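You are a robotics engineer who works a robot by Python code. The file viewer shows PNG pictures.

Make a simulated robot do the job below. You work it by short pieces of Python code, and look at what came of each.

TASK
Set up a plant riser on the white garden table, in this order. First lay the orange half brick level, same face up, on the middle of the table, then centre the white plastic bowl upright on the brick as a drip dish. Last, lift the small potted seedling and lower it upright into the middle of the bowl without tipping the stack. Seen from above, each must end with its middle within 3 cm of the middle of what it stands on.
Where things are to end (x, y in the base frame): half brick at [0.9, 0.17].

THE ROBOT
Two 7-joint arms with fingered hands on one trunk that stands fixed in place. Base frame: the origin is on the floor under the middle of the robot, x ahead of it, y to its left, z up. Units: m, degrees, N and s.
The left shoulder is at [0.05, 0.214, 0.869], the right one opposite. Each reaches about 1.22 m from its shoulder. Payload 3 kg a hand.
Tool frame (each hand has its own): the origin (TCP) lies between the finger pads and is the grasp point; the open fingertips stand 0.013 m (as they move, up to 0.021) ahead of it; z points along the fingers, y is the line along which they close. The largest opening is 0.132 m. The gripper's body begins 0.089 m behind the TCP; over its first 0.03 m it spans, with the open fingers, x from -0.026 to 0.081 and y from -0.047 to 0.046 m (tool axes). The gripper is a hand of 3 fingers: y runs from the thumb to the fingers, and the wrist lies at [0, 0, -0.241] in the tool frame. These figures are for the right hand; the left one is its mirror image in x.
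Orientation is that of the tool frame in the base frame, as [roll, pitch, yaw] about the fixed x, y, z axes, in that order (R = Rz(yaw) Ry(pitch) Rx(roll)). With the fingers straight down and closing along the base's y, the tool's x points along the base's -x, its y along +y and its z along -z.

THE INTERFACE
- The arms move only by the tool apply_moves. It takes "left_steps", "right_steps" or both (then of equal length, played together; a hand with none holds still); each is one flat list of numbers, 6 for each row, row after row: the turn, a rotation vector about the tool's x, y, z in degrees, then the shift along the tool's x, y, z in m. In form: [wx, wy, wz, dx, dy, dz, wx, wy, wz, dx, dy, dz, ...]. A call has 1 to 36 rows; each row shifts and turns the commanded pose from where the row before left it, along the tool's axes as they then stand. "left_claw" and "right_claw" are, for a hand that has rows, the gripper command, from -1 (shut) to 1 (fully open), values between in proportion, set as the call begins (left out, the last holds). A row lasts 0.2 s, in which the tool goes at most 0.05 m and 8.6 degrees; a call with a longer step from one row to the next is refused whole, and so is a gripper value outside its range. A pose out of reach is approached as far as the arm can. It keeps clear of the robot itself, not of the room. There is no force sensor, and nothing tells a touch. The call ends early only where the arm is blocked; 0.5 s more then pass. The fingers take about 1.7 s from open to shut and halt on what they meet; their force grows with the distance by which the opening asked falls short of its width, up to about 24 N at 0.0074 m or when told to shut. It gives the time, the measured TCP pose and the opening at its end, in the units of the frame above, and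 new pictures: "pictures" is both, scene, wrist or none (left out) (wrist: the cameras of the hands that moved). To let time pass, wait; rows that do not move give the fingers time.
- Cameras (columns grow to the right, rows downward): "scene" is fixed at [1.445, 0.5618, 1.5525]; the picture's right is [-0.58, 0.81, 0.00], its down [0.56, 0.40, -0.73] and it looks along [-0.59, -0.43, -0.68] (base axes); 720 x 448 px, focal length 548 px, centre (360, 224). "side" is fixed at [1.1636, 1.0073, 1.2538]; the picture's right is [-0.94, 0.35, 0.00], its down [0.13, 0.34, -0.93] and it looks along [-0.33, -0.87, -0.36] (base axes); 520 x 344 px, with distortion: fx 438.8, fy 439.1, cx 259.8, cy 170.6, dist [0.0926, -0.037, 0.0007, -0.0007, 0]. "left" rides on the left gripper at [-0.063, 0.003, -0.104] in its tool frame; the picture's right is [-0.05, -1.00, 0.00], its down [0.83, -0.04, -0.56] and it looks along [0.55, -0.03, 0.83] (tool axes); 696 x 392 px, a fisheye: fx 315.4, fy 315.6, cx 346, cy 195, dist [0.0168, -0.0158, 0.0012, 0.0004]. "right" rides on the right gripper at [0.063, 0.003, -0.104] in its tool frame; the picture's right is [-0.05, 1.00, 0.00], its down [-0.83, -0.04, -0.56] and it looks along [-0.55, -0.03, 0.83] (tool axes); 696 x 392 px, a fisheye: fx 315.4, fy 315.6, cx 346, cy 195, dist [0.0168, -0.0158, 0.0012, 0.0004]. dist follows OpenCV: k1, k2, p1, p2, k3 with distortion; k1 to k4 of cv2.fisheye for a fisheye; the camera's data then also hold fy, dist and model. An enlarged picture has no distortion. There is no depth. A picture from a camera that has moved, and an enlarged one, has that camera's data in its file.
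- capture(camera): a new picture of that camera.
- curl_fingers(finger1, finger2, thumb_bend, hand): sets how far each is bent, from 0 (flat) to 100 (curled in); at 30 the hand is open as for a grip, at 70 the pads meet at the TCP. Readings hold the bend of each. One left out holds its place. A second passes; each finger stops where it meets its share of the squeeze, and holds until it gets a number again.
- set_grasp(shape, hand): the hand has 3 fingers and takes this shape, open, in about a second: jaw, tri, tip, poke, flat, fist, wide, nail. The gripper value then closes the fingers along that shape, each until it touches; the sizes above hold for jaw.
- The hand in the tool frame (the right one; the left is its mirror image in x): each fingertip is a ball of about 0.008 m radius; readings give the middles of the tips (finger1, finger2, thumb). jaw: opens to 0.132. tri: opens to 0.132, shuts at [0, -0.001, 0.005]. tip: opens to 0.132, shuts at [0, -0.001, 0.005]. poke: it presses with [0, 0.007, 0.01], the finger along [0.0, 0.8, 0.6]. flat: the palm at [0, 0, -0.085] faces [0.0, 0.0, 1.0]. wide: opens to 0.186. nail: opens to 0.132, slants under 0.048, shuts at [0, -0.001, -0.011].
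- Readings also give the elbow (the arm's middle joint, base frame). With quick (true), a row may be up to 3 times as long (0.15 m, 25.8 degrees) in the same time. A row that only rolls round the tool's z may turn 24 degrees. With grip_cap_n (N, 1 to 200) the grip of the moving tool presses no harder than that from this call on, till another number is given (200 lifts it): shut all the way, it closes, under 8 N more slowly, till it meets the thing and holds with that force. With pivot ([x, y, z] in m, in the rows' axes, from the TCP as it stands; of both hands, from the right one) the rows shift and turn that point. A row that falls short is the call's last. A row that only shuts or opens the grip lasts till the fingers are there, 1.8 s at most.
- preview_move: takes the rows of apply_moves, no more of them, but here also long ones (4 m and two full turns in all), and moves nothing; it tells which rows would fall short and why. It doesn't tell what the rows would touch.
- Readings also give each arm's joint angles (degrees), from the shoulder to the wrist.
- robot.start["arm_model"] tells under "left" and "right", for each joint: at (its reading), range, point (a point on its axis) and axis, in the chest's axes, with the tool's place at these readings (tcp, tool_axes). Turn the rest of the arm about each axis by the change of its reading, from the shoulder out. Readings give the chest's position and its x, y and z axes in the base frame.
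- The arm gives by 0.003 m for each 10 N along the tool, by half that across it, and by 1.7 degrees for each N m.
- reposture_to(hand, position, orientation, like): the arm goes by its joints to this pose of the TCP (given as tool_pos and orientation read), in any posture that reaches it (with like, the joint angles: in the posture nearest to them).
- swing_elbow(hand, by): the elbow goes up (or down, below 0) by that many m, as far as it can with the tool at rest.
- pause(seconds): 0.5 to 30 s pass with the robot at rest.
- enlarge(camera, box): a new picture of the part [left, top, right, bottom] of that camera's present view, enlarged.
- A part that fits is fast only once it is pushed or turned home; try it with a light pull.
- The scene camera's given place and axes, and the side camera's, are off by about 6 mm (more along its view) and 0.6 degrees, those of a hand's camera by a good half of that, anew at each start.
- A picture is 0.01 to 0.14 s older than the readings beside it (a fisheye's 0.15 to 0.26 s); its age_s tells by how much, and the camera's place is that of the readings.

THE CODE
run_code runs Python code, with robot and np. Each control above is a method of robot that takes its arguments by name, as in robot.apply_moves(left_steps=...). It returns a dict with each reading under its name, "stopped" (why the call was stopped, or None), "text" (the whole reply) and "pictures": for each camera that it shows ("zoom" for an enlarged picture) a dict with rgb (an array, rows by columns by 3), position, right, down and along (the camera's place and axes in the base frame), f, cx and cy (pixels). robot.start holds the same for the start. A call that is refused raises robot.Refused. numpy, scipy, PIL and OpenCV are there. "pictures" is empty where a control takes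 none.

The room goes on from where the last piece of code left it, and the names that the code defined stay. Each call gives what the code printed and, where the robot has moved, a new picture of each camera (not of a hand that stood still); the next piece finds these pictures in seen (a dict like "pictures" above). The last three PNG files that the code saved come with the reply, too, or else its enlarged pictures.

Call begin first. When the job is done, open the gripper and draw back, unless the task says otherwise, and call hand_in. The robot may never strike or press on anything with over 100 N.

Request:
begin()

```text
The code runs in /workdir/runs/start0.
t: 0.0
left_tool_pos: [0.5426, 0.4033, 1.0375]
left_orientation: [180.0, 0.0, -172.0]
left_gripper_width: 0.132
left_shape: jaw
left_bend: [30.0, 30.0, 30.0]
left_fingertips: [[-0.0126, 0.0737, 0.0052], [0.0127, 0.0739, 0.0049], [0.0004, -0.0755, 0.0043]]
left_joint angles: [14.7, 6.7, 5.2, 20.2, -10.0, 26.3, 81.6]
left_elbow: [0.3199, 0.337, 1.4186]
right_tool_pos: [0.672, -0.1937, 1.0147]
right_orientation: [180.0, 0.0, -172.0]
right_gripper_width: 0.1318
right_shape: jaw
right_bend: [30.0, 30.0, 30.0]
right_fingertips: [[0.0125, 0.0737, 0.0054], [-0.0119, 0.0733, 0.0056], [0.0001, -0.0738, 0.0045]]
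right_joint angles: [-18.0, 11.7, 11.3, 13.8, -18.3, 29.3, -92.7]
right_elbow: [0.428, -0.2192, 1.3656]
chest position: [-0.0002, 0.0001, 0.9531]
chest axes: [[1.0, 0.0, 0.0], [0.0, 1.0, 0.0], [0.0, 0.0, 1.0]]
at 0 s; pictures: scene, right, left, side
```

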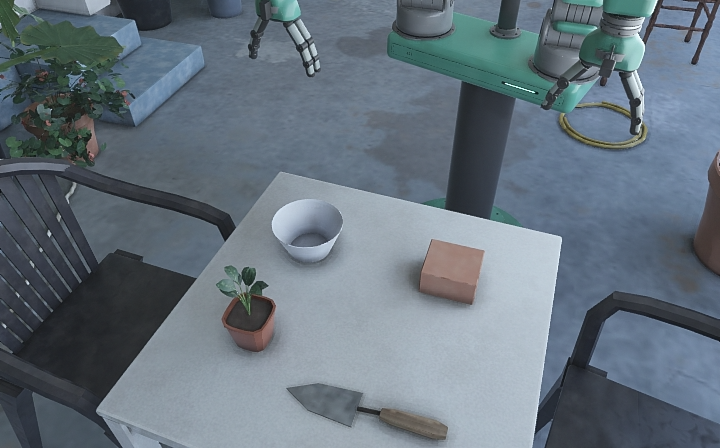

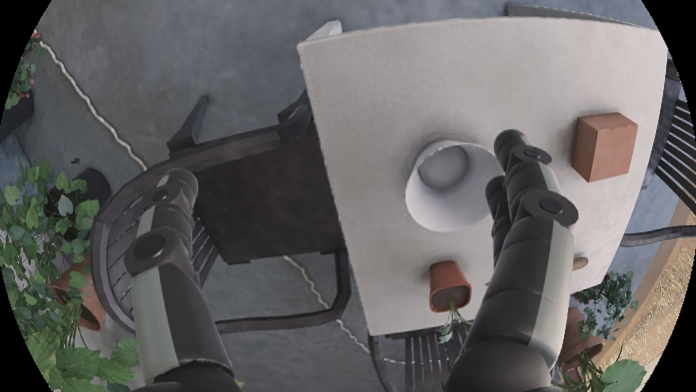

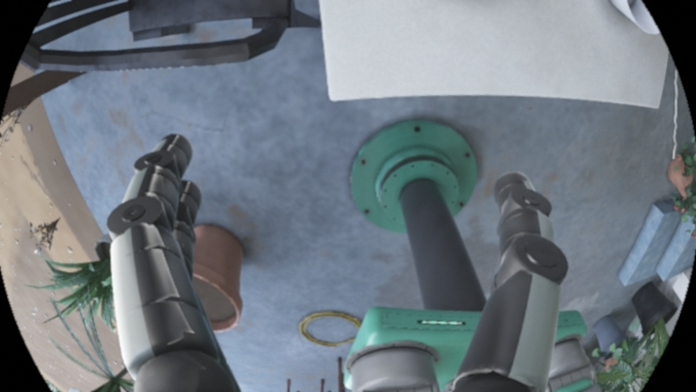

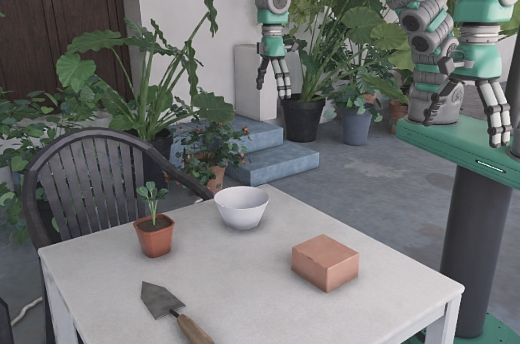

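```python
import numpy as np, cv2
from PIL import Image
print(robot.start.keys())
for k,v in robot.start['pictures'].items():
    print(k,{a:(b if a!='rgb' else b.shape) for a,b in v.items()})
print(robot.start['arm_model'])
r=robot.enlarge(camera='scene',box=[200,180,360,370]); Image.fromarray(r['pictures']['zoom']['rgb']).save('a.png')
print({a:(b if a!='rgb' else b.shape) for a,b in r['pictures']['zoom'].items()})
r=robot.enlarge(camera='scene',box=[390,210,520,330]); Image.fromarray(r['pictures']['zoom']['rgb']).save('b.png')
r=robot.enlarge(camera='side',box=[110,160,380,310]); Image.fromarray(r['pictures']['zoom']['rgb']).save('c.png')
```

```text
dict_keys(['stopped', 'text', 't', 'left_tool_pos', 'left_orientation', 'left_gripper_width', 'left_shape', 'left_bend', 'left_fingertips', 'left_joint angles', 'left_elbow', 'right_tool_pos', 'right_orientation', 'right_gripper_width', 'right_shape', 'right_bend', 'right_fingertips', 'right_joint angles', 'right_elbow', 'chest position', 'chest axes', 'pictures', 'arm_model'])
scene {'position': array([1.445 , 0.5618, 1.5525]), 'right': array([-0.5836,  0.812 ,  0.    ]), 'down': array([ 0.5552,  0.399 , -0.7298]), 'along': array([-0.5926, -0.4259, -0.6837]), 'f': 548.4, 'cx': 360.0, 'cy': 224.0, 'age_s': 0.083, 'rgb': (448, 720, 3)}
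right {'position': array([ 0.6095, -0.1989,  1.1191]), 'right': array([-8.850e-02,  9.961e-01, -5.000e-04]), 'down': array([0.8287, 0.0739, 0.5548]), 'along': array([ 0.5527,  0.0486, -0.8319]), 'f': 315.4, 'cx': 346.0, 'cy': 195.0, 'fy': 315.6, 'dist': array([ 0.0168, -0.0158,  0.0012,  0.0004]), 'model': 'fisheye', 'age_s': 0.21, 'rgb': (392, 696, 3)}
left {'position': array([0.6054, 0.4142, 1.1398]), 'right': array([ 1.916e-01, -9.815e-01,  5.000e-04]), 'down': array([-0.817 , -0.1592,  0.5541]), 'along': array([-0.5438, -0.1066, -0.8324]), 'f': 315.4, 'cx': 346.0, 'cy': 195.0, 'fy': 315.6, 'dist': array([ 0.0168, -0.0158,  0.0012,  0.0004]), 'model': 'fisheye', 'age_s': 0.256, 'rgb': (392, 696, 3)}
side {'position': array([1.1636, 1.0073, 1.2538]), 'right': array([-0.9354,  0.3535,  0.    ]), 'down': array([ 0.1269,  0.3359, -0.9333]), 'along': array([-0.3299, -0.8731, -0.359 ]), 'f': 438.8, 'cx': 259.8, 'cy': 170.6, 'fy': 439.1, 'dist': array([ 0.0926, -0.037 ,  0.0007, -0.0007,  0.    ]), 'model': 'radial', 'age_s': 0.092, 'rgb': (344, 520, 3)}
{'left': {'at': [14.71, 6.68, 5.21, 20.23, -9.96, 26.29, 81.65], 'range': [[-141.0, 141.0], [-24.0, 37.0], [-36.0, 36.0], [-17.0, 37.0], [-164.0, 164.0], [-39.0, 39.0], [-172.0, 172.0]], 'point': [[0.05, 0.2138, -0.085], [0.0755, 0.2204, 0.149], [0.1239, 0.2403, 0.291], [0.3201, 0.3369, 0.4657], [0.3914, 0.3579, 0.4511], [0.5429, 0.4024, 0.3246], [0.543, 0.4024, 0.2646]], 'axis': [[0.0, 0.0, 1.0], [-0.762, 2.9016, 0.0], [-1.8172, -0.4772, 0.6857], [-1.239, 3.7421, -0.6791], [-0.9414, -0.2767, 0.1927], [-0.8461, 2.8782, -0.0002], [-0.0002, 0.0, 1.0]], 'slides': [False, False, False, False, False, False, False], 'tcp': [0.543, 0.4024, 0.0832], 'tool_axes': [[-0.9902, -0.1397, -0.0002], [-0.1397, 0.9902, 0.0], [0.0002, 0.0, -1.0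]]}, 'right': {'at': [-17.97, 11.69, 11.25, 13.79, -18.28, 29.25, -92.69], 'range': [[-141.0, 141.0], [-24.0, 37.0], [-36.0, 36.0], [-17.0, 37.0], [-164.0, 164.0], [-39.0, 39.0], [-172.0, 172.0]], 'point': [[0.05, -0.2137, -0.085], [0.0932, -0.1997, 0.1437], [0.1798, -0.1872, 0.2666], [0.4304, -0.2159, 0.414], [0.5058, -0.2089, 0.411], [0.672, -0.1934, 0.3027], [0.672, -0.1934, 0.2427]], 'axis': [[0.0, 0.0, -1.0], [-0.9258, 2.8536, 0.0], [1.5571, 0.5052, -1.149], [-0.3036, 3.7864, 1.2533], [0.9949, 0.0928, -0.0394], [-0.2787, 2.987, -0.0003], [-0.0002, -0.0001, -1.0]], 'slides': [False, False, False, False, False, False, False], 'tcp': [0.672, -0.1934, 0.0614], 'tool_axes': [[-0.9902, -0.1396, 0.0002], [-0.1396, 0.9902, -0.0001], [-0.0002, -0.0001, -1.0]]}}
{'position': array([1.445 , 0.5618, 1.5525]), 'right': array([-0.5836,  0.812 ,  0.    ]), 'down': array([ 0.5552,  0.399 , -0.7298]), 'along': array([-0.5926, -0.4259, -0.6837]), 'f': 1293.0, 'cx': 548.6, 'cy': 103.7, 'age_s': 0.083, 'rgb': (448, 720, 3)}
at 0 s; pictures: a.png, b.png, c.png
```

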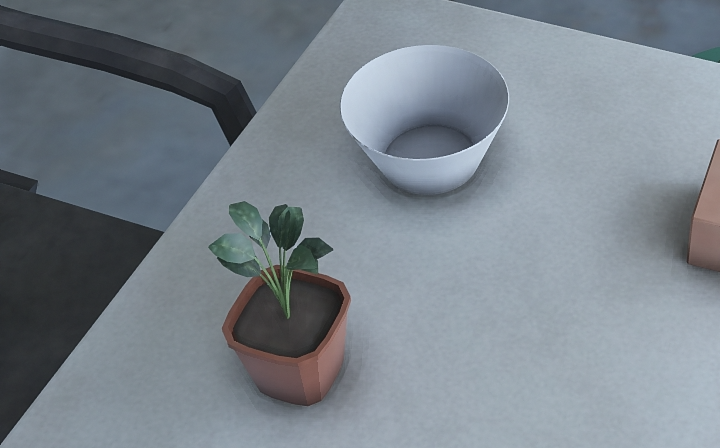

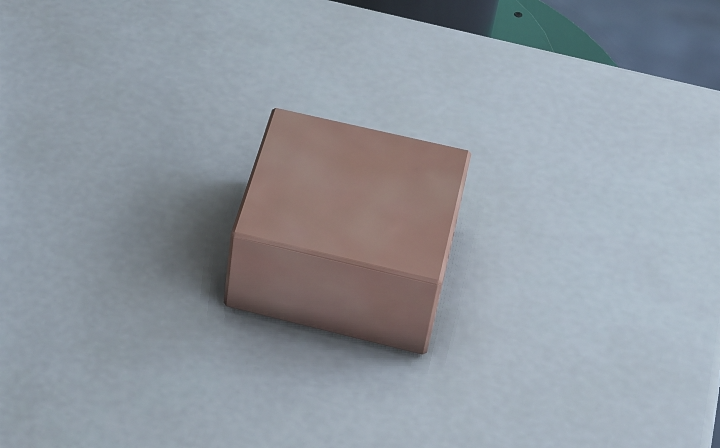

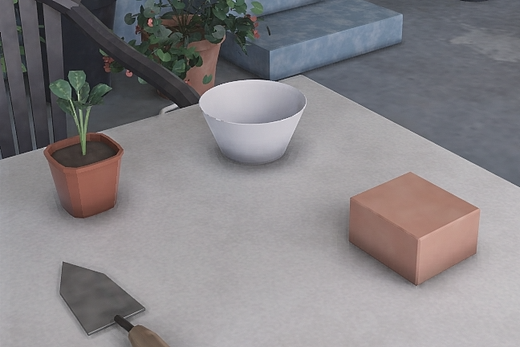

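```python
from scipy.spatial.transform import Rotation as Rot
from scipy.optimize import least_squares
np.set_printoptions(precision=4,suppress=True)
def ray(c,u,v):
    fx=c['f']; fy=c.get('fy',fx) or fx
    K=np.array([[fx,0,c['cx']],[0,fy,c['cy']],[0,0,1.]])
    m=c.get('model')
    p=np.array([[[u,v]]],float)
    if m=='fisheye': q=cv2.fisheye.undistortPoints(p,K,np.array(c['dist'],float).reshape(4,1))[0,0]
    elif m=='radial': q=cv2.undistortPoints(p,K,np.array(c['dist'],float))[0,0]
    else: q=[(u-c['cx'])/fx,(v-c['cy'])/fy]
    d=q[0]*np.array(c['right'])+q[1]*np.array(c['down'])+np.array(c['along'])
    return np.array(c['position']),d/np.linalg.norm(d)
def proj(c,P):
    P=np.atleast_2d(np.array(P,float))-c['position']
    X=np.stack([P@c['right'],P@c['down'],P@c['along']],1)
    fx=c['f']; fy=c.get('fy',fx) or fx
    m=c.get('model')
    if m=='fisheye':
        r=np.hypot(X[:,0],X[:,1])+1e-12; th=np.arctan2(r,X[:,2]); k=c['dist']
        td=th*(1+k[0]*th**2+k[1]*th**4+k[2]*th**6+k[3]*th**8)
        x=X[:,0]/r*td; y=X[:,1]/r*td
    else:
        x=X[:,0]/X[:,2]; y=X[:,1]/X[:,2]
        if m=='radial':
            k1,k2,p1,p2,k3=c['dist']; r2=x*x+y*y; s=1+k1*r2+k2*r2**2+k3*r2**3
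            x,y=x*s+2*p1*x*y+p2*(r2+2*x*x), y*s+p1*(r2+2*y*y)+2*p2*x*y
    return np.stack([fx*x+c['cx'],fy*y+c['cy']],1)
def tri(*obs):
    A=np.zeros((3,3));b=np.zeros(3);R=[ray(*o) for o in obs]
    for o,d in R:
        M=np.eye(3)-np.outer(d,d);A+=M;b+=M@o
    p=np.linalg.solve(A,b)
    return p,[round(float(np.linalg.norm(np.cross(p-o,d))),4) for o,d in R]
def onz(c,u,v,z):
    o,d=ray(c,u,v);return o+d*(z-o[2])/d[2]
def zoom(cam,box,name=None):
    z=robot.enlarge(camera=cam,box=box)['pictures']['zoom']
    if name: Image.fromarray(z['rgb']).save(name)
    return z
P0=robot.start['pictures']
S,D,Rr,L=P0['scene'],P0['side'],P0['right'],P0['left']
za=zoom('scene',[200,180,360,370]);zb=zoom('scene',[390,210,520,330]);zc=zoom('side',[110,160,380,310])
print('table corners')
print(tri((S,280.5,172),(D,267,184),(Rr,298,44)))
print(tri((S,561,237),(D,464,286)))
print(tri((S,97,411),(D,38,249),(Rr,369,335)))
print('brick top')
print(tri((zb,274,108),(zc,410,172)))
print(tri((zb,470,151),(zc,479,209)))
print(tri((zb,442,282),(zc,418,239)))
print(tri((zb,234,234),(zc,350,198)))
print('brick bottom')
print(tri((zb,426,353),(zc,418,286)))
print(tri((zb,226,305),(zc,350,241)))
print('bowl',tri((za,425,102),(zc,252.5,102)))
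print('pot',tri((za,288,318),(zc,84,155)))
```

```text
table corners
(array([ 0.6594, -0.2571,  0.6854]), [0.0042, 0.0032, 0.003])
(array([0.4771, 0.4161, 0.6913]), [0.0045, 0.0045])
(array([ 1.3309, -0.0739,  0.6824]), [0.002, 0.0015, 0.001])
brick top
(array([0.7023, 0.2104, 0.7486]), [0.0034, 0.0034])
(array([0.672 , 0.3148, 0.751 ]), [0.004, 0.004])
(array([0.7658, 0.3454, 0.7527]), [0.0036, 0.0036])
(array([0.7961, 0.2411, 0.7494]), [0.0031, 0.0031])
brick bottom
(array([0.7619, 0.3443, 0.6915]), [0.0029, 0.0029])
(array([0.7946, 0.2407, 0.6908]), [0.0026, 0.0026])
bowl (array([ 0.8258, -0.0205,  0.7619]), [0.0026, 0.0026])
pot (array([1.0673, 0.0442, 0.7558]), [0.0013, 0.0013])
at 0 s; pictures: 005_zoom.png, 006_zoom.png, 007_zoom.png
```

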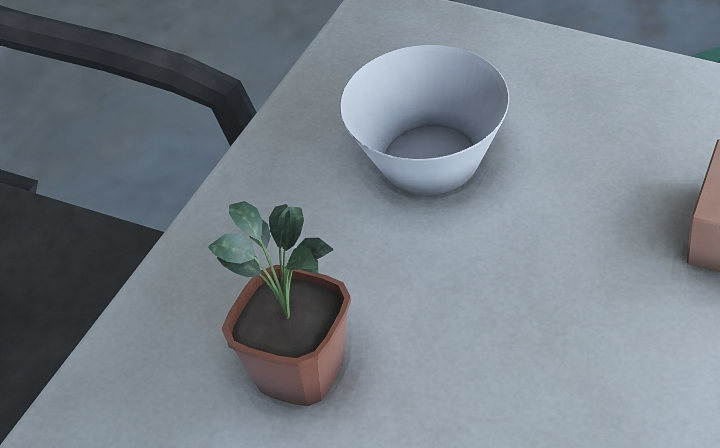

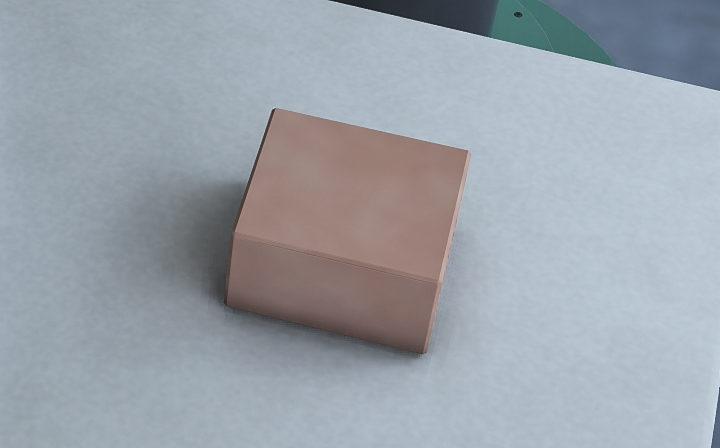

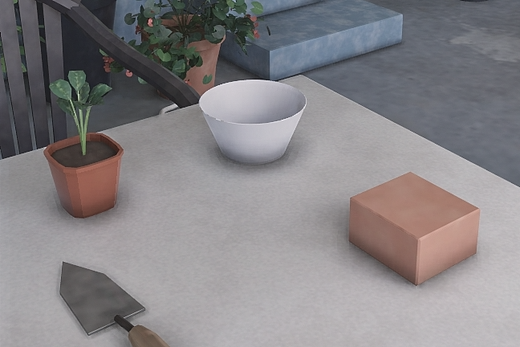

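```python
last={'r':robot.start}
def pose(h,r=None):
    r=r or last['r']
    return np.array(r[h+'_tool_pos'],float),Rot.from_euler('xyz',r[h+'_orientation'],degrees=True).as_matrix()
cmd={h:pose(h) for h in ('left','right')}
def rows_for(p0,R0,p1,R1,lin=0.03,ang=6,ease=True):
    rv=Rot.from_matrix(R0.T@R1).as_rotvec()
    n=max(1,int(np.ceil(max(np.linalg.norm(p1-p0)/lin,np.degrees(np.linalg.norm(rv))/ang)-1e-9)))
    w=np.ones(n)
    if ease and n>=2: w=np.r_[0.3,0.7,np.ones(n-2),0.7,0.3]
    s=np.cumsum(w)/w.sum()
    rows=[];pp,Rp=p0,R0
    for t in s:
        p=p0+(p1-p0)*t;R=R0@Rot.from_rotvec(rv*t).as_matrix()
        rows.append(np.r_[np.degrees(Rot.from_matrix(Rp.T@R).as_rotvec()),Rp.T@(p-pp)]);pp,Rp=p,R
    return rows
def show(h,r=None):
    r=r or last['r']
    print(h,'t',r['t'],'pos',r[h+'_tool_pos'],'ori',r[h+'_orientation'],'w',r[h+'_gripper_width'],'bend',r[h+'_bend'],'J',r[h+'_joint angles'],'stopped',r['stopped'])
def move(h,p=None,R=None,lin=0.03,ang=6,claw=None,ease=True,verbose=True,**kw):
    p0,R0=cmd[h]
    p=p0 if p is None else np.array(p,float);R=R0 if R is None else R
    rows=rows_for(p0,R0,p,R,lin,ang,ease)
    for i in range(0,len(rows),36):
        a={h+'_steps':[float(x) for x in np.concatenate(rows[i:i+36])]}
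        if claw is not None:a[h+'_claw']=claw
        r=robot.apply_moves(**a,**kw);last['r']=r
        if r['stopped']:
            print('STOPPED',r['text']);cmd[h]=pose(h);return r
    cmd[h]=(p,R)
    if verbose:
        show(h);pm,Rm=pose(h);print('  err',pm-p,np.degrees(Rot.from_matrix(Rm@R.T).as_rotvec()))
    return r
def preview(h,p,R,frm=None):
    p0,R0=frm or cmd[h]
    row=np.r_[np.degrees(Rot.from_matrix(R0.T@R).as_rotvec()),R0.T@(np.array(p)-p0)]
    return robot.preview_move(**{h+'_steps':[float(x) for x in row]})['text']
def down(yang):
    # fingers down, tool y pointing at angle yang (deg) in base
    a=np.radians(yang);y=np.array([np.cos(a),np.sin(a),0]);z=np.array([0,0,-1.]);return np.stack([np.cross(y,z),y,z],1)
def claw(h,v,n=1,**kw):
    r=robot.apply_moves(**{h+'_steps':[0.]*6*n,h+'_claw':v},**kw);last['r']=r;show(h);print(r[h+'_fingertips']);return r
print(preview('left',[0.734,0.278,0.90],down(17.5)))
print(preview('left',[0.734,0.278,0.72],down(17.5)))
print(preview('left',[0.90,0.17,0.72],down(17.5)))
r=move('left',[0.734,0.278,0.90],down(17.5))
print(r['text'])
```

```text
every row is in reach
left fingertips at the last pose, as now bent (base frame): [[0.809, 0.288, 0.895], [0.801, 0.311, 0.895], [0.663, 0.255, 0.895]]
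every row is in reach
left fingertips at the last pose, as now bent (base frame): [[0.809, 0.288, 0.715], [0.801, 0.311, 0.715], [0.663, 0.255, 0.715]]
left hand would fall short: row 1 (row 1: the arm can't take that pose from this posture; short by 0.058 m and 8.0 degrees; no clear posture reaches the last pose from here; it does with the tool turned by [5.0, -14.0, 0.0] degrees about the base axes)
left fingertips at the last pose, as now bent (base frame): [[0.975, 0.18, 0.715], [0.968, 0.203, 0.715], [0.829, 0.147, 0.716]]
left t 3.7 pos [0.7367, 0.2776, 0.8995] ori [-179.9, 0.0, 107.6] w 0.132 bend [30.0, 30.0, 30.0] J [-5.5, 16.9, 7.9, 12.4, -10.2, 26.4, 12.8] stopped None
  err [ 0.0027 -0.0004 -0.0005] [-0.0302  0.0953  0.1   ]
t: 3.7
left_tool_pos: [0.7367, 0.2776, 0.8995]
left_orientation: [-179.9, 0.0, 107.6]
left_gripper_width: 0.132
left_shape: jaw
left_bend: [30.0, 30.0, 30.0]
left_fingertips: [[-0.0126, 0.0737, 0.0052], [0.0127, 0.0739, 0.0049], [0.0004, -0.0755, 0.0043]]
left_joint angles: [-5.5, 16.9, 7.9, 12.4, -10.2, 26.4, 12.8]
left_elbow: [0.5037, 0.2535, 1.2808]
right_tool_pos: [0.672, -0.1937, 1.0147]
right_orientation: [180.0, 0.0, -172.0]
right_gripper_width: 0.1318
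right_shape: jaw
right_bend: [30.0, 30.0, 30.0]
right_fingertips: [[0.0125, 0.0737, 0.0054], [-0.0119, 0.0733, 0.0056], [0.0001, -0.0738, 0.0045]]
right_joint angles: [-18.0, 11.7, 11.2, 13.8, -18.3, 29.2, -92.7]
right_elbow: [0.428, -0.2192, 1.3656]
left joints allow a turn about the tool's z of: [180.0, -160.0]
chest position: [-0.0002, 0.0001, 0.9531]
chest axes: [[1.0, 0.0, 0.0], [0.0, 1.0, 0.0], [0.0, 0.0, 1.0]]
at 4 s; pictures: scene, left, side
```

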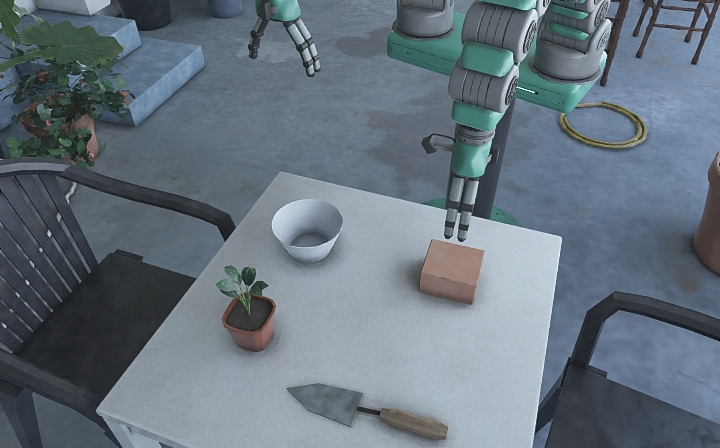

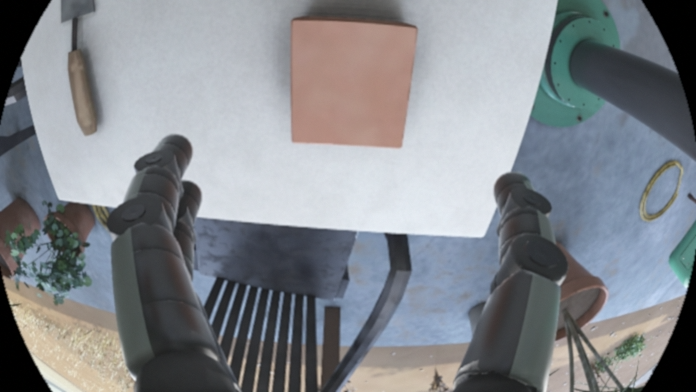

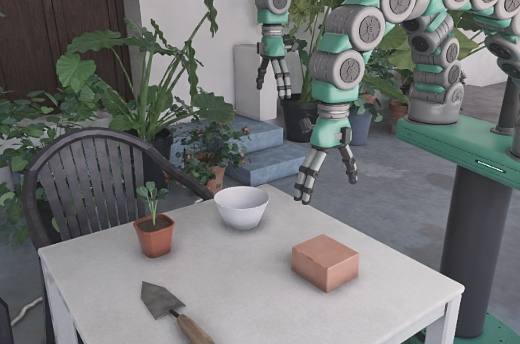

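```python
L1=seen['left']
zl=zoom('left',[270,0,440,165],'a.png')
print({a:(b if a!='rgb' else b.shape) for a,b in zl.items()})
def lean(yang,tilt):
    # tool y at angle yang; fingers lean by tilt toward the direction (yang-90)
    R=down(yang);return Rot.from_rotvec(-np.radians(tilt)*R[:,1]).as_matrix()@R
print(lean(90,20))
for t in (15,20,25,30):
    for ya in (107.5,90):
        print(t,ya,preview('left',[0.90,0.17,0.722],lean(ya,t)).split('\n')[0], '|', preview('left',[0.734,0.278,0.722],lean(107.5,t)).split('\n')[0])
```

```text
{'position': array([0.7576, 0.2158, 1.0015]), 'right': array([-0.9363, -0.3511,  0.0012]), 'down': array([-0.2913,  0.7786,  0.5558]), 'along': array([-0.1961,  0.52  , -0.8313]), 'f': 1091.7, 'cx': 308.9, 'cy': 799.8, 'age_s': 0.226, 'rgb': (696, 696, 3)}
[[-0.9397  0.      0.342 ]
 [ 0.      1.     -0.    ]
 [-0.342   0.     -0.9397]]
15 107.5 every row is in reach | every row is in reach
15 90 every row is in reach | every row is in reach
20 107.5 every row is in reach | every row is in reach
20 90 every row is in reach | every row is in reach
25 107.5 every row is in reach | every row is in reach
25 90 every row is in reach | every row is in reach
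30 107.5 every row is in reach | every row is in reach
30 90 every row is in reach | every row is in reach
at 4 s; pictures: scene, side, a.png
```

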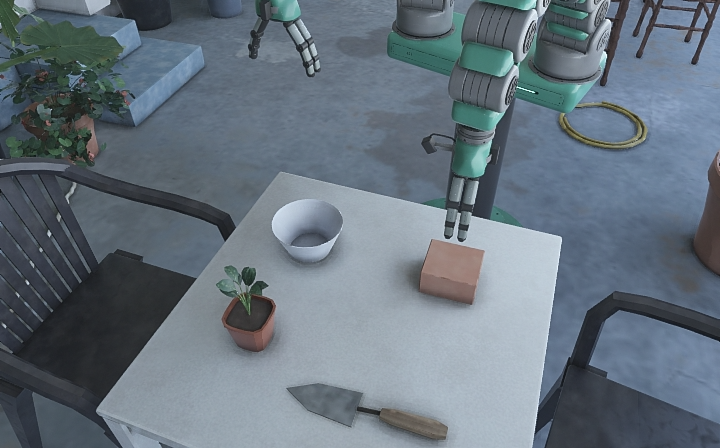

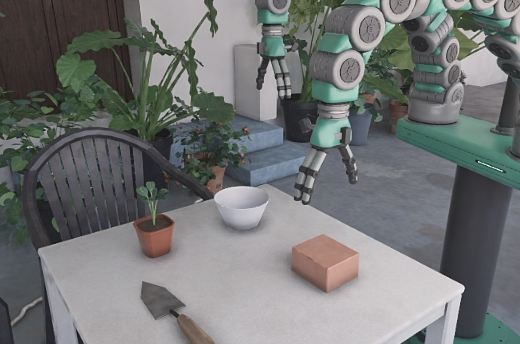

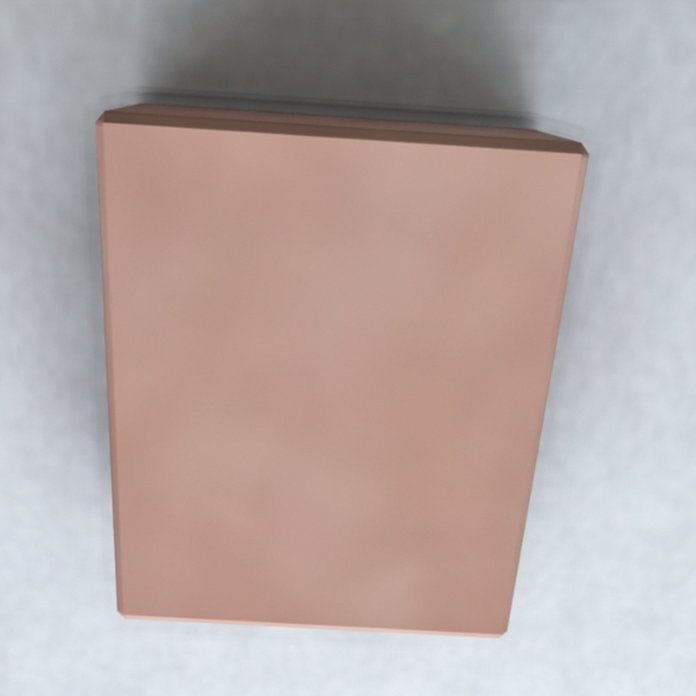

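```python
cs=[tri((zl,104,123),(zb,236,233),(zc,352,198)),tri((zl,583,154),(zb,276,108),(zc,410,172)),tri((zl,502,633),(zb,467,151),(zc,478,208)),tri((zl,123,614),(zb,439,280),(zc,417,237))]
for c in cs:print(c)
for z in (0.745,0.75):
    Q=np.array([onz(zl,*q,z) for q in [(104,123),(583,154),(502,633),(123,614)]]);print(Q,Q.mean(0),[np.linalg.norm(Q[i]-Q[(i+1)%4]) for i in range(4)],[np.degrees(np.arctan2(*(Q[i]-Q[(i+1)%4])[[1,0]])) for i in range(4)])
for ya in (107.5,-72.5):
  for t in (18,22):
    R=lean(107.5,t)@Rot.from_euler('z',ya-107.5,degrees=True).as_matrix()
    print(ya,t,preview('left',[0.734,0.278,0.722],R).split('\n')[0],preview('left',[0.9,0.17,0.722],R).split('\n')[0])
```

```text
(array([0.7923, 0.2391, 0.7467]), [0.0009, 0.0031, 0.0028])
(array([0.7014, 0.2101, 0.7481]), [0.0006, 0.0037, 0.0038])
(array([0.6699, 0.3107, 0.7483]), [0.0011, 0.0041, 0.0036])
(array([0.7618, 0.3395, 0.7487]), [0.0016, 0.0044, 0.0041])
[[0.7925 0.2383 0.745 ]
 [0.7003 0.2094 0.745 ]
 [0.6688 0.3107 0.745 ]
 [0.7612 0.3397 0.745 ]] [0.7307 0.2745 0.745 ] [np.float64(0.09660743728295025), np.float64(0.10607206911458204), np.float64(0.09683641573703533), np.float64(0.10611467874668243)] [np.float64(17.38401838091154), np.float64(-72.68308412078355), np.float64(-162.5910752682167), np.float64(107.19331232608106)]
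[[0.7919 0.2379 0.75  ]
 [0.7015 0.2096 0.75  ]
 [0.6705 0.3089 0.75  ]
 [0.7611 0.3373 0.75  ]] [0.7312 0.2734 0.75  ] [np.float64(0.09472425137100186), np.float64(0.10400438745542838), np.float64(0.09494876630746346), np.float64(0.10404616649041182)] [np.float64(17.384018380911538), np.float64(-72.68308412078355), np.float64(-162.5910752682167), np.float64(107.19331232608106)]
107.5 18 every row is in reach every row is in reach
107.5 22 every row is in reach every row is in reach
-72.5 18 every row is in reach every row is in reach
-72.5 22 every row is in reach every row is in reach
at 4 s; pictures: scene, side
```

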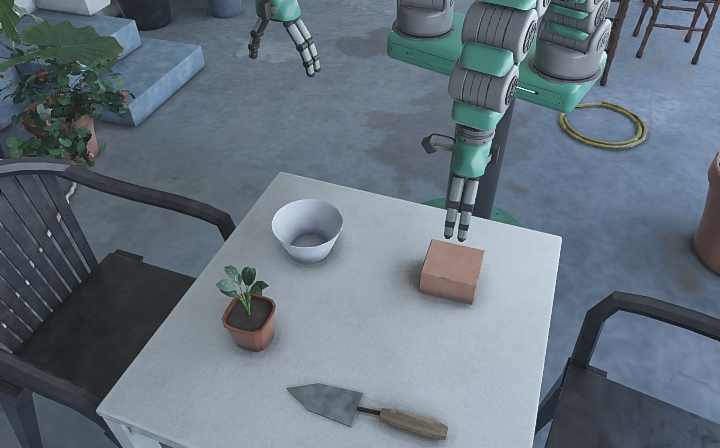

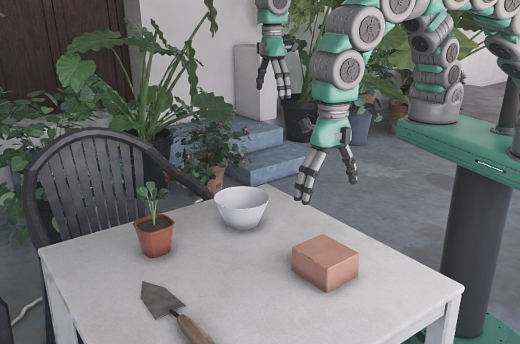

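```python
Rb=lean(107.3,18)
r=move('left',[0.715,0.269,0.83],Rb)
claw('left',0.63,3)
u=proj(S,cmd['left'][0])[0];print(u)
z1=zoom('scene',[int(u[0]-80),int(u[1]-90),int(u[0]+80),int(u[1]+40)],'a.png')
claw('left',1,3)
```

```text
left t 7.6 pos [0.7157, 0.269, 0.8293] ori [-180.0, 17.8, -162.7] w 0.132 bend [30.0, 30.0, 30.0] J [7.0, 13.3, -5.0, 23.2, 4.8, 10.1, 104.2] stopped None
  err [ 0.0007  0.     -0.0007] [-0.0595  0.191   0.    ]
left t 9.2 pos [0.7159, 0.2691, 0.8296] ori [-180.0, 17.7, -162.8] w 0.1043 bend [38.0, 38.0, 39.0] J [6.9, 13.3, -5.0, 23.2, 4.7, 10.1, 104.1] stopped None
[[-0.0111, 0.0603, 0.0056], [0.0118, 0.061, 0.0053], [-0.0002, -0.0621, 0.0043]]
[458.2138 226.6903]
left t 10.6 pos [0.7159, 0.2692, 0.8296] ori [-180.0, 17.7, -162.8] w 0.1317 bend [29.0, 29.0, 29.0] J [6.9, 13.3, -5.0, 23.2, 4.7, 10.1, 104.1] stopped None
[[-0.0118, 0.0751, 0.0051], [0.0116, 0.075, 0.0045], [-0.0001, -0.0749, 0.0036]]
at 11 s; pictures: scene, left, side, a.png
```

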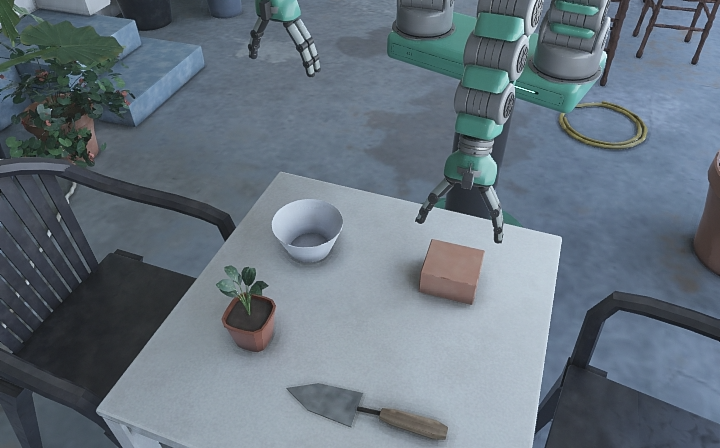

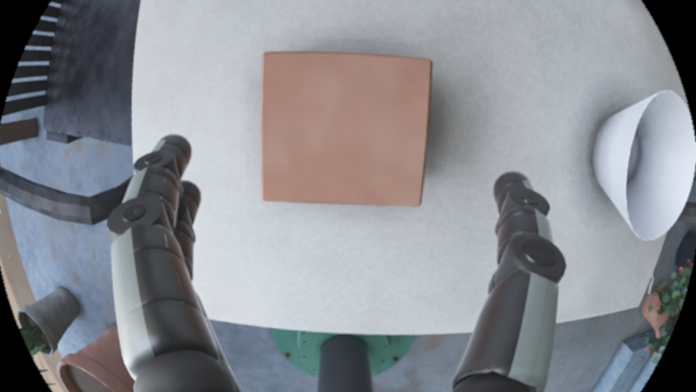

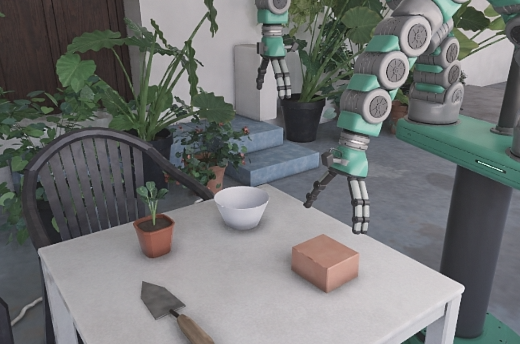

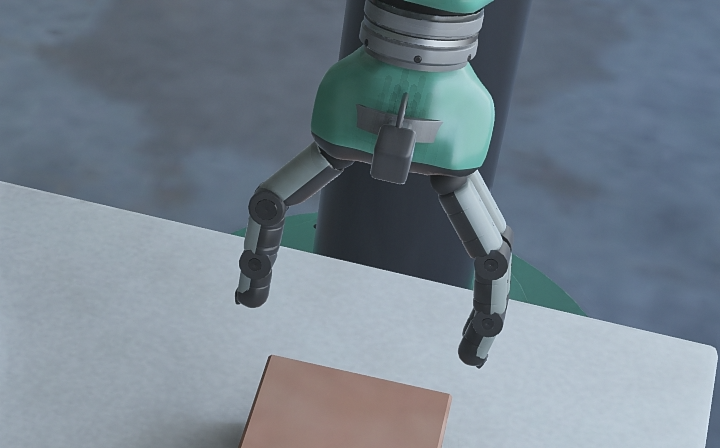

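```python
L2=seen['left']
zl2=zoom('left',[245,30,450,225],'a.png')
print(proj(zl2,[[0.7922,0.2381,0.747],[0.701,0.2095,0.747],[0.6695,0.31,0.747],[0.761,0.3387,0.747]]))
```

```text
[[618.8906 133.5608]
 [564.3008 599.8116]
 [ 90.3837 580.9335]
 [ 76.971  101.7173]]
at 11 s; pictures: a.png
```

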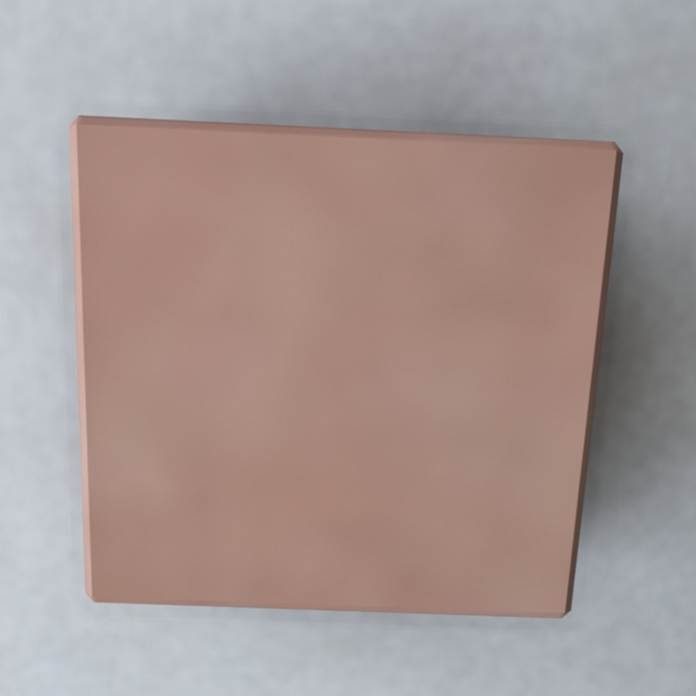

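```python
A=[(104,123),(583,154),(502,633),(123,614)];B=[(614,152),(565,610),(94,594),(79,125)]
for a,b in zip(A,B):print(tri((zl,*a),(zl2,*b)))
for z in (0.74,0.745,0.75):
    Q=np.array([onz(zl2,*q,z) for q in B]);print(Q.mean(0),np.array([np.linalg.norm(Q[i]-Q[(i+1)%4]) for i in range(4)]),np.array([np.degrees(np.arctan2(*(Q[i]-Q[(i+1)%4])[[1,0]])) for i in range(4)]))
# camera mount check from fingertips
p,R=pose('left')
print(proj(L2,p+np.array(last['r']['left_fingertips'])@R.T))
```

```text
(array([0.7909, 0.2377, 0.7453]), [0.0017, 0.0017])
(array([0.7004, 0.2095, 0.7498]), [0.001, 0.001])
(array([0.6712, 0.3071, 0.7555]), [0.0011, 0.0011])
(array([0.7592, 0.3381, 0.7464]), [0.0021, 0.0021])
[0.7275 0.2726 0.74  ] [0.0979 0.1087 0.0981 0.1082] [  17.9925  -72.2656 -162.314   107.6292]
[0.7278 0.2728 0.745 ] [0.0955 0.1061 0.0957 0.1056] [  17.9925  -72.2656 -162.314   107.6292]
[0.7281 0.273  0.75  ] [0.0932 0.1034 0.0934 0.1029] [  17.9925  -72.2656 -162.314   107.6292]
[[166.7132 141.5384]
 [177.4982 189.854 ]
 [516.7558 183.6035]]
at 11 s; pictures: none, as the robot has not moved
```

```python
Rb=lean(107.5,18)
move('left',[0.7285,0.2732,0.78],Rb,lin=0.02)
move('left',[0.7285,0.2732,0.724],Rb,lin=0.012)
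z1=zoom('scene',[380,190,530,320],'a.png');z2=zoom('side',[265,190,395,305],'b.png')
```

```text
left t 12.0 pos [0.7287, 0.2736, 0.7807] ori [-179.9, 17.8, -162.8] w 0.1317 bend [29.0, 29.0, 29.0] J [7.9, 15.3, -5.5, 22.6, 5.0, 8.7, 104.2] stopped None
  err [0.0002 0.0004 0.0007] [-0.1505  0.1625 -0.3307]
STOPPED t: 14.2
left_tool_pos: [0.7303, 0.2724, 0.7533]
left_orientation: [-174.9, 18.7, -160.9]
left_gripper_width: 0.1311
left_shape: jaw
left_bend: [30.0, 30.0, 30.0]
left_fingertips: [[-0.0116, 0.0728, 0.0053], [0.012, 0.0732, 0.0049], [-0.0002, -0.0758, 0.0029]]
left_joint angles: [6.1, 15.9, -1.1, 23.6, 5.2, 6.2, 99.3]
left_elbow: [0.4904, 0.2531, 1.2256]
right_tool_pos: [0.6715, -0.1943, 1.0145]
right_orientation: [180.0, 0.0, -172.0]
right_gripper_width: 0.1318
right_shape: jaw
right_bend: [30.0, 30.0, 30.0]
right_fingertips: [[0.0125, 0.0737, 0.0054], [-0.0119, 0.0733, 0.0056], [0.0001, -0.0738, 0.0045]]
right_joint angles: [-17.9, 11.7, 11.2, 13.8, -18.3, 29.2, -92.8]
right_elbow: [0.428, -0.2192, 1.3656]
left joints allow a turn about the tool's z of: [300.0, -90.0]
chest position: [-0.0002, 0.0001, 0.9531]
chest axes: [[1.0, -0.0002, 0.0001], [0.0002, 1.0, 0.0], [-0.0001, 0.0, 1.0]]
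stopped in row 6 (left hand): the arm was blocked; the commanded pose is now the measured one
at 14 s; pictures: scene, left, side, a.png, b.png
```

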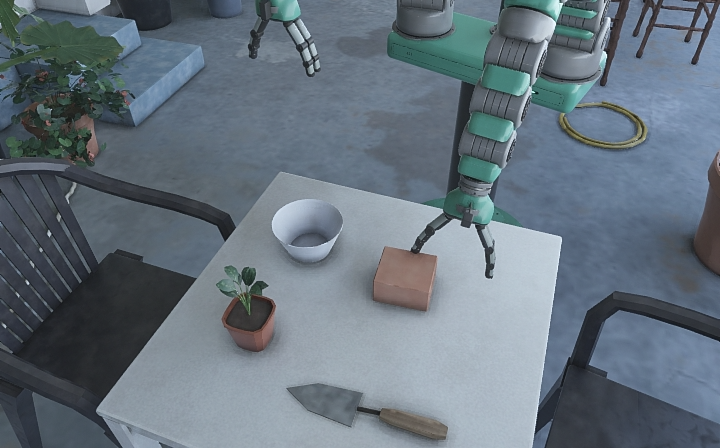

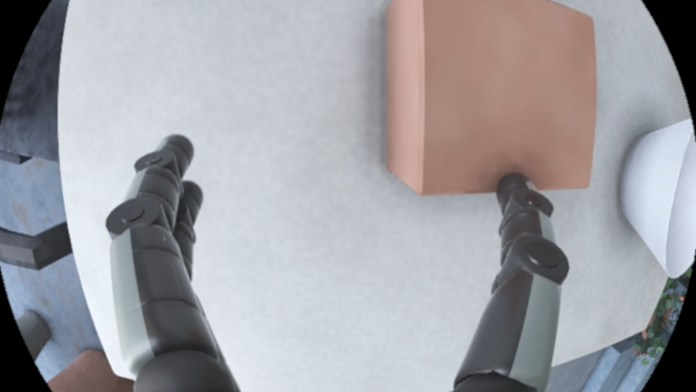

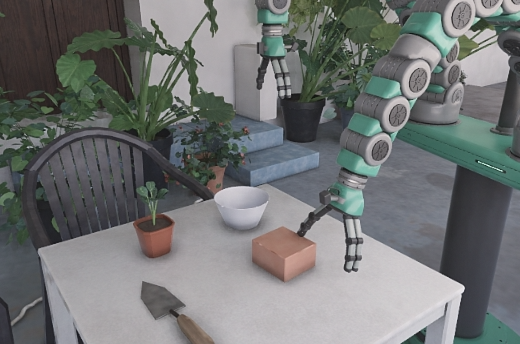

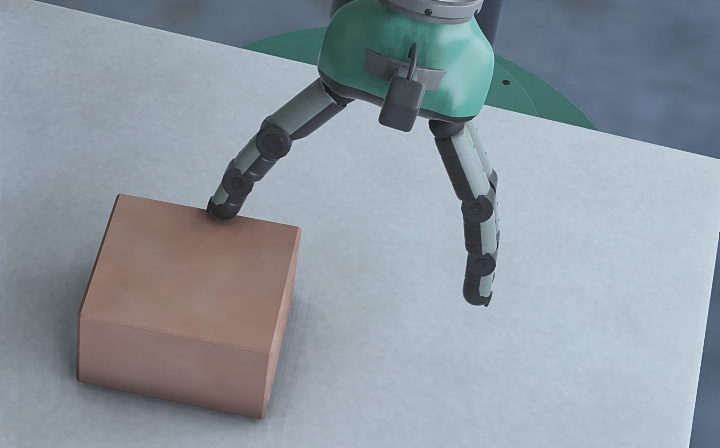

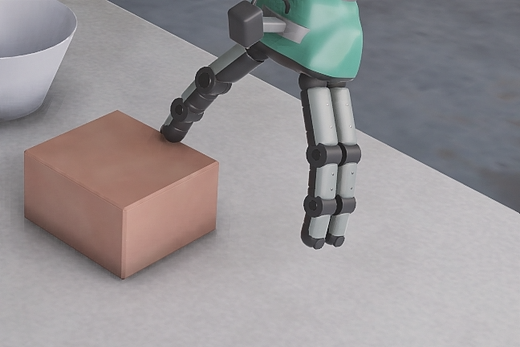

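```python
p,R=cmd['left']
move('left',p+[0,0,0.025],R,lin=0.012)
move('left',[0.745,0.225,0.84],Rb,lin=0.02)
zb=zoom('scene',[340,215,470,335],'a.png');zc=zoom('side',[230,205,340,295],'b.png')
```

```text
left t 15.6 pos [0.7291, 0.2727, 0.7782] ori [-176.0, 18.8, -161.2] w 0.131 bend [30.0, 30.0, 30.0] J [6.7, 15.0, -2.4, 23.4, 5.8, 7.3, 100.4] stopped None
  err [-0.0012  0.0003 -0.0001] [1.0176 0.2437 0.0536]
left t 17.3 pos [0.7448, 0.2229, 0.8405] ori [179.0, 17.7, -162.6] w 0.131 bend [30.0, 30.0, 30.0] J [6.9, 14.2, -9.3, 20.6, 8.4, 12.5, 109.4] stopped None
  err [-0.0002 -0.0021  0.0005] [0.8181 0.5716 0.2065]
at 17 s; pictures: scene, left, side, a.png, b.png
```

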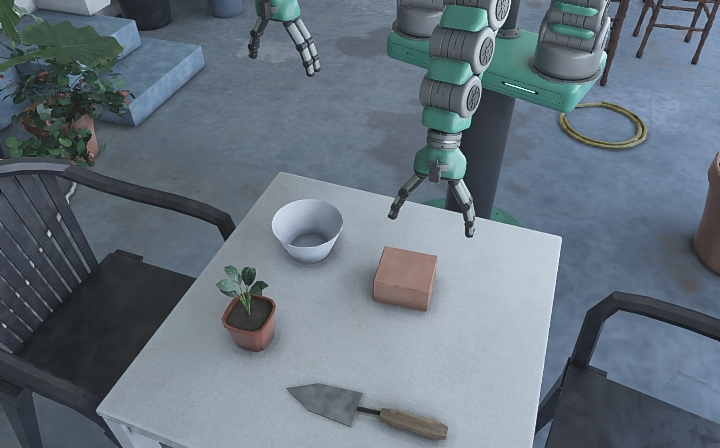

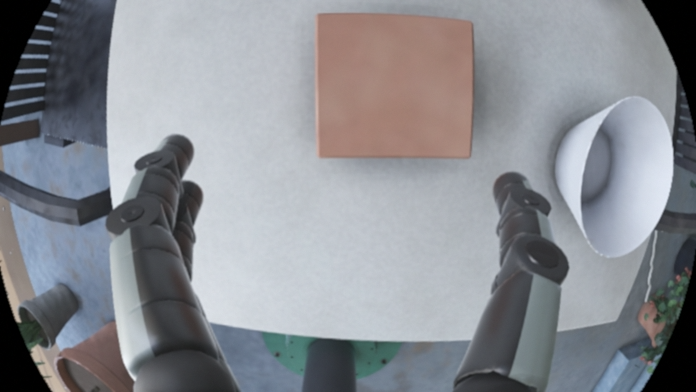

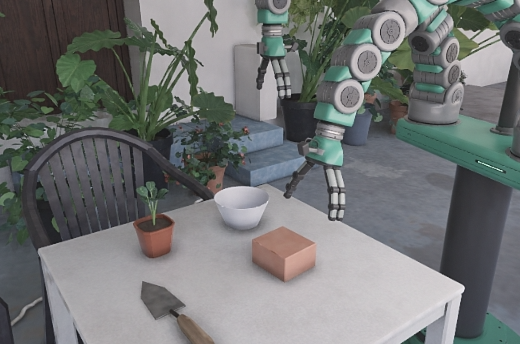

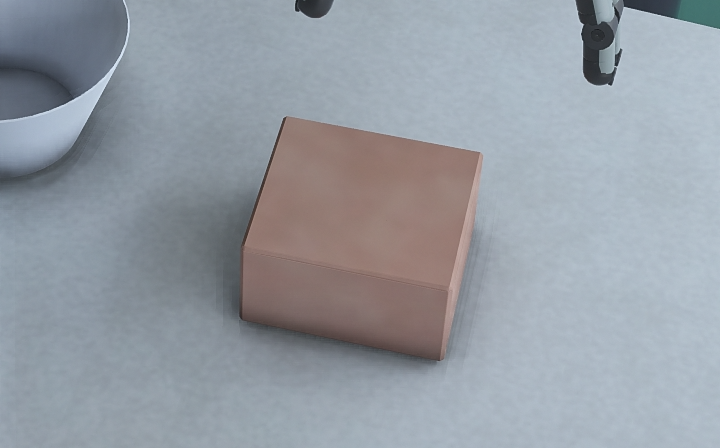

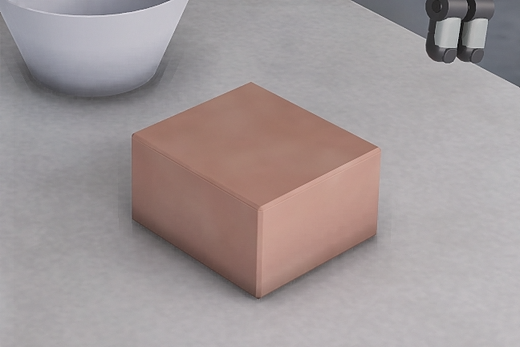

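```python
cmd['left']=pose('left')
zl3=zoom('left',[300,0,490,180],'a.png')
for a,b in [((287,118),(251,83)),((479,153),(378,148)),((447,289),(261,206)),((246,246),(134,133))]:
    t=tri((zb,*a),(zc,*b));print(t,proj(zl3,t[0]))
```

```text
(array([0.7763, 0.1441, 0.7485]), [0.0027, 0.0027]) [[545.0723 591.5143]]
(array([0.7391, 0.2433, 0.7492]), [0.0031, 0.0031]) [[ 65.2276 591.8639]]
(array([0.829 , 0.2771, 0.7491]), [0.0017, 0.0017]) [[51.4947 91.8274]]
(array([0.8664, 0.1791, 0.7499]), [0.0025, 0.0025]) [[598.887   86.2505]]
at 17 s; pictures: a.png
```

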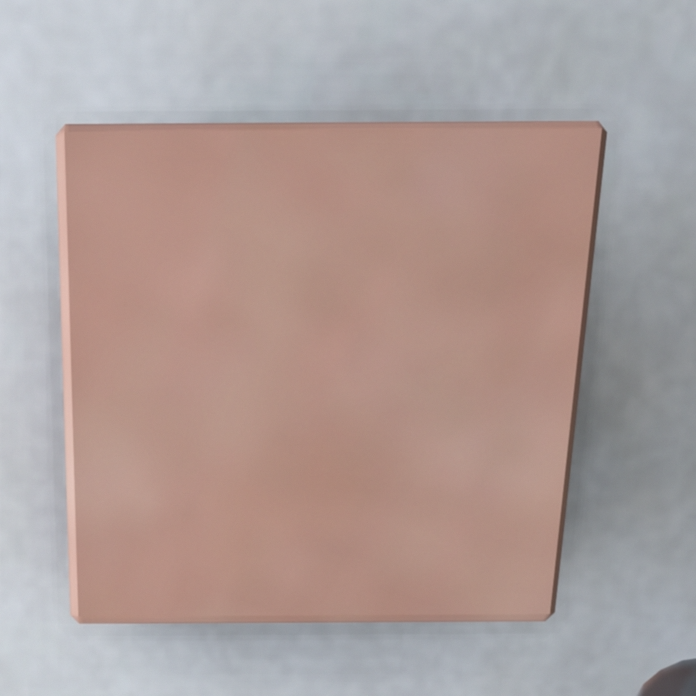

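```python
B=[(598,131),(546,613),(79,615),(66,134)]
Q=np.array([onz(zl3,*q,0.746) for q in B]);bc=Q.mean(0)
ang=np.array([np.degrees(np.arctan2(*(Q[i]-Q[(i+1)%4])[[1,0]])) for i in range(4)])
print(bc,np.array([np.linalg.norm(Q[i]-Q[(i+1)%4]) for i in range(4)]),ang)
byaw=np.mean(ang%90);print(byaw)
Rb=lean(90+byaw,18)
bx,by=bc[0]+0.001,bc[1]+0.0005
move('left',[bx,by,0.79],Rb,lin=0.02)
robot.pause(seconds=1.0)
move('left',[bx,by,0.772],Rb,lin=0.01)
robot.pause(seconds=1.0)
```

```text
[0.798  0.2067 0.746 ] [0.0954 0.1051 0.0954 0.105 ] [  20.8308  -69.1834 -159.2107  110.8419]
20.819666050200755
left t 18.9 pos [0.8001, 0.2063, 0.7898] ori [179.7, 18.2, -159.5] w 0.131 bend [30.0, 30.0, 30.0] J [10.8, 18.1, -12.6, 16.6, 6.8, 13.8, 118.1] stopped None
  err [ 0.0011 -0.0009 -0.0002] [ 0.3374 -0.0865 -0.2265]
left t 21.0 pos [0.7994, 0.2082, 0.7722] ori [179.8, 18.3, -159.6] w 0.131 bend [30.0, 30.0, 30.0] J [11.1, 18.6, -12.9, 16.7, 6.5, 13.1, 118.6] stopped None
  err [0.0004 0.001  0.0002] [ 0.2835 -0.2139 -0.3574]
at 22 s; pictures: scene, left, side
```

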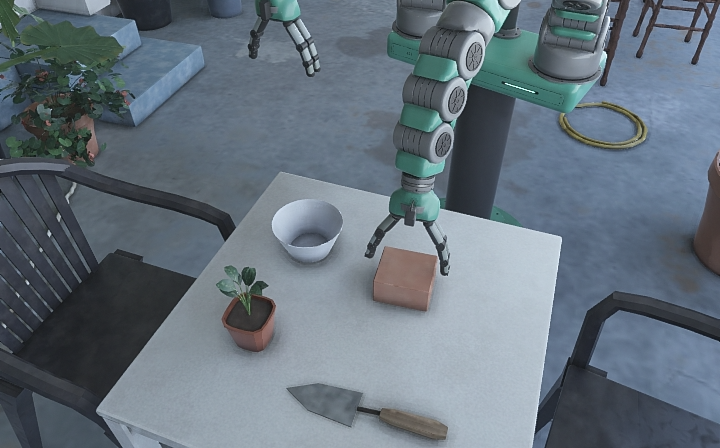

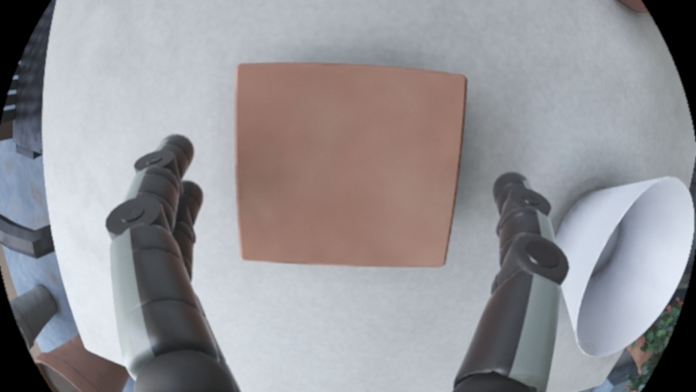

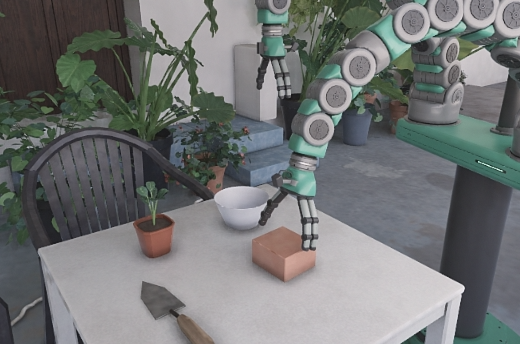

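```python
L3=seen['left']
Q=np.array([onz(L3,*q,0.746) for q in [(465,77),(444,264),(243,258),(239,66)]]);print(Q.mean(0),np.array([np.linalg.norm(Q[i]-Q[(i+1)%4]) for i in range(4)]))
r=move('left',[bx-0.001,by-0.0005,0.748],Rb,lin=0.008)
if not r['stopped']: r=move('left',[bx-0.001,by-0.0005,0.724],Rb,lin=0.008)
z1=zoom('scene',[340,200,480,325],'a.png');z2=zoom('side',[230,190,350,295],'b.png')
```

```text
[0.7993 0.2056 0.746 ] [0.0951 0.1056 0.0954 0.1047]
left t 23.4 pos [0.7975, 0.2077, 0.7495] ori [179.8, 18.3, -159.6] w 0.131 bend [30.0, 30.0, 30.0] J [11.5, 19.2, -13.3, 16.8, 6.0, 12.3, 119.6] stopped None
  err [-0.0005  0.001   0.0015] [ 0.2835 -0.2139 -0.3574]
left t 24.7 pos [0.7994, 0.2059, 0.7241] ori [179.8, 18.1, -159.5] w 0.131 bend [30.0, 30.0, 30.0] J [12.1, 20.0, -13.9, 16.8, 5.2, 11.7, 120.8] stopped None
  err [ 0.0014 -0.0008  0.0001] [ 0.2132 -0.0265 -0.2577]
at 25 s; pictures: scene, left, side, a.png, b.png
```

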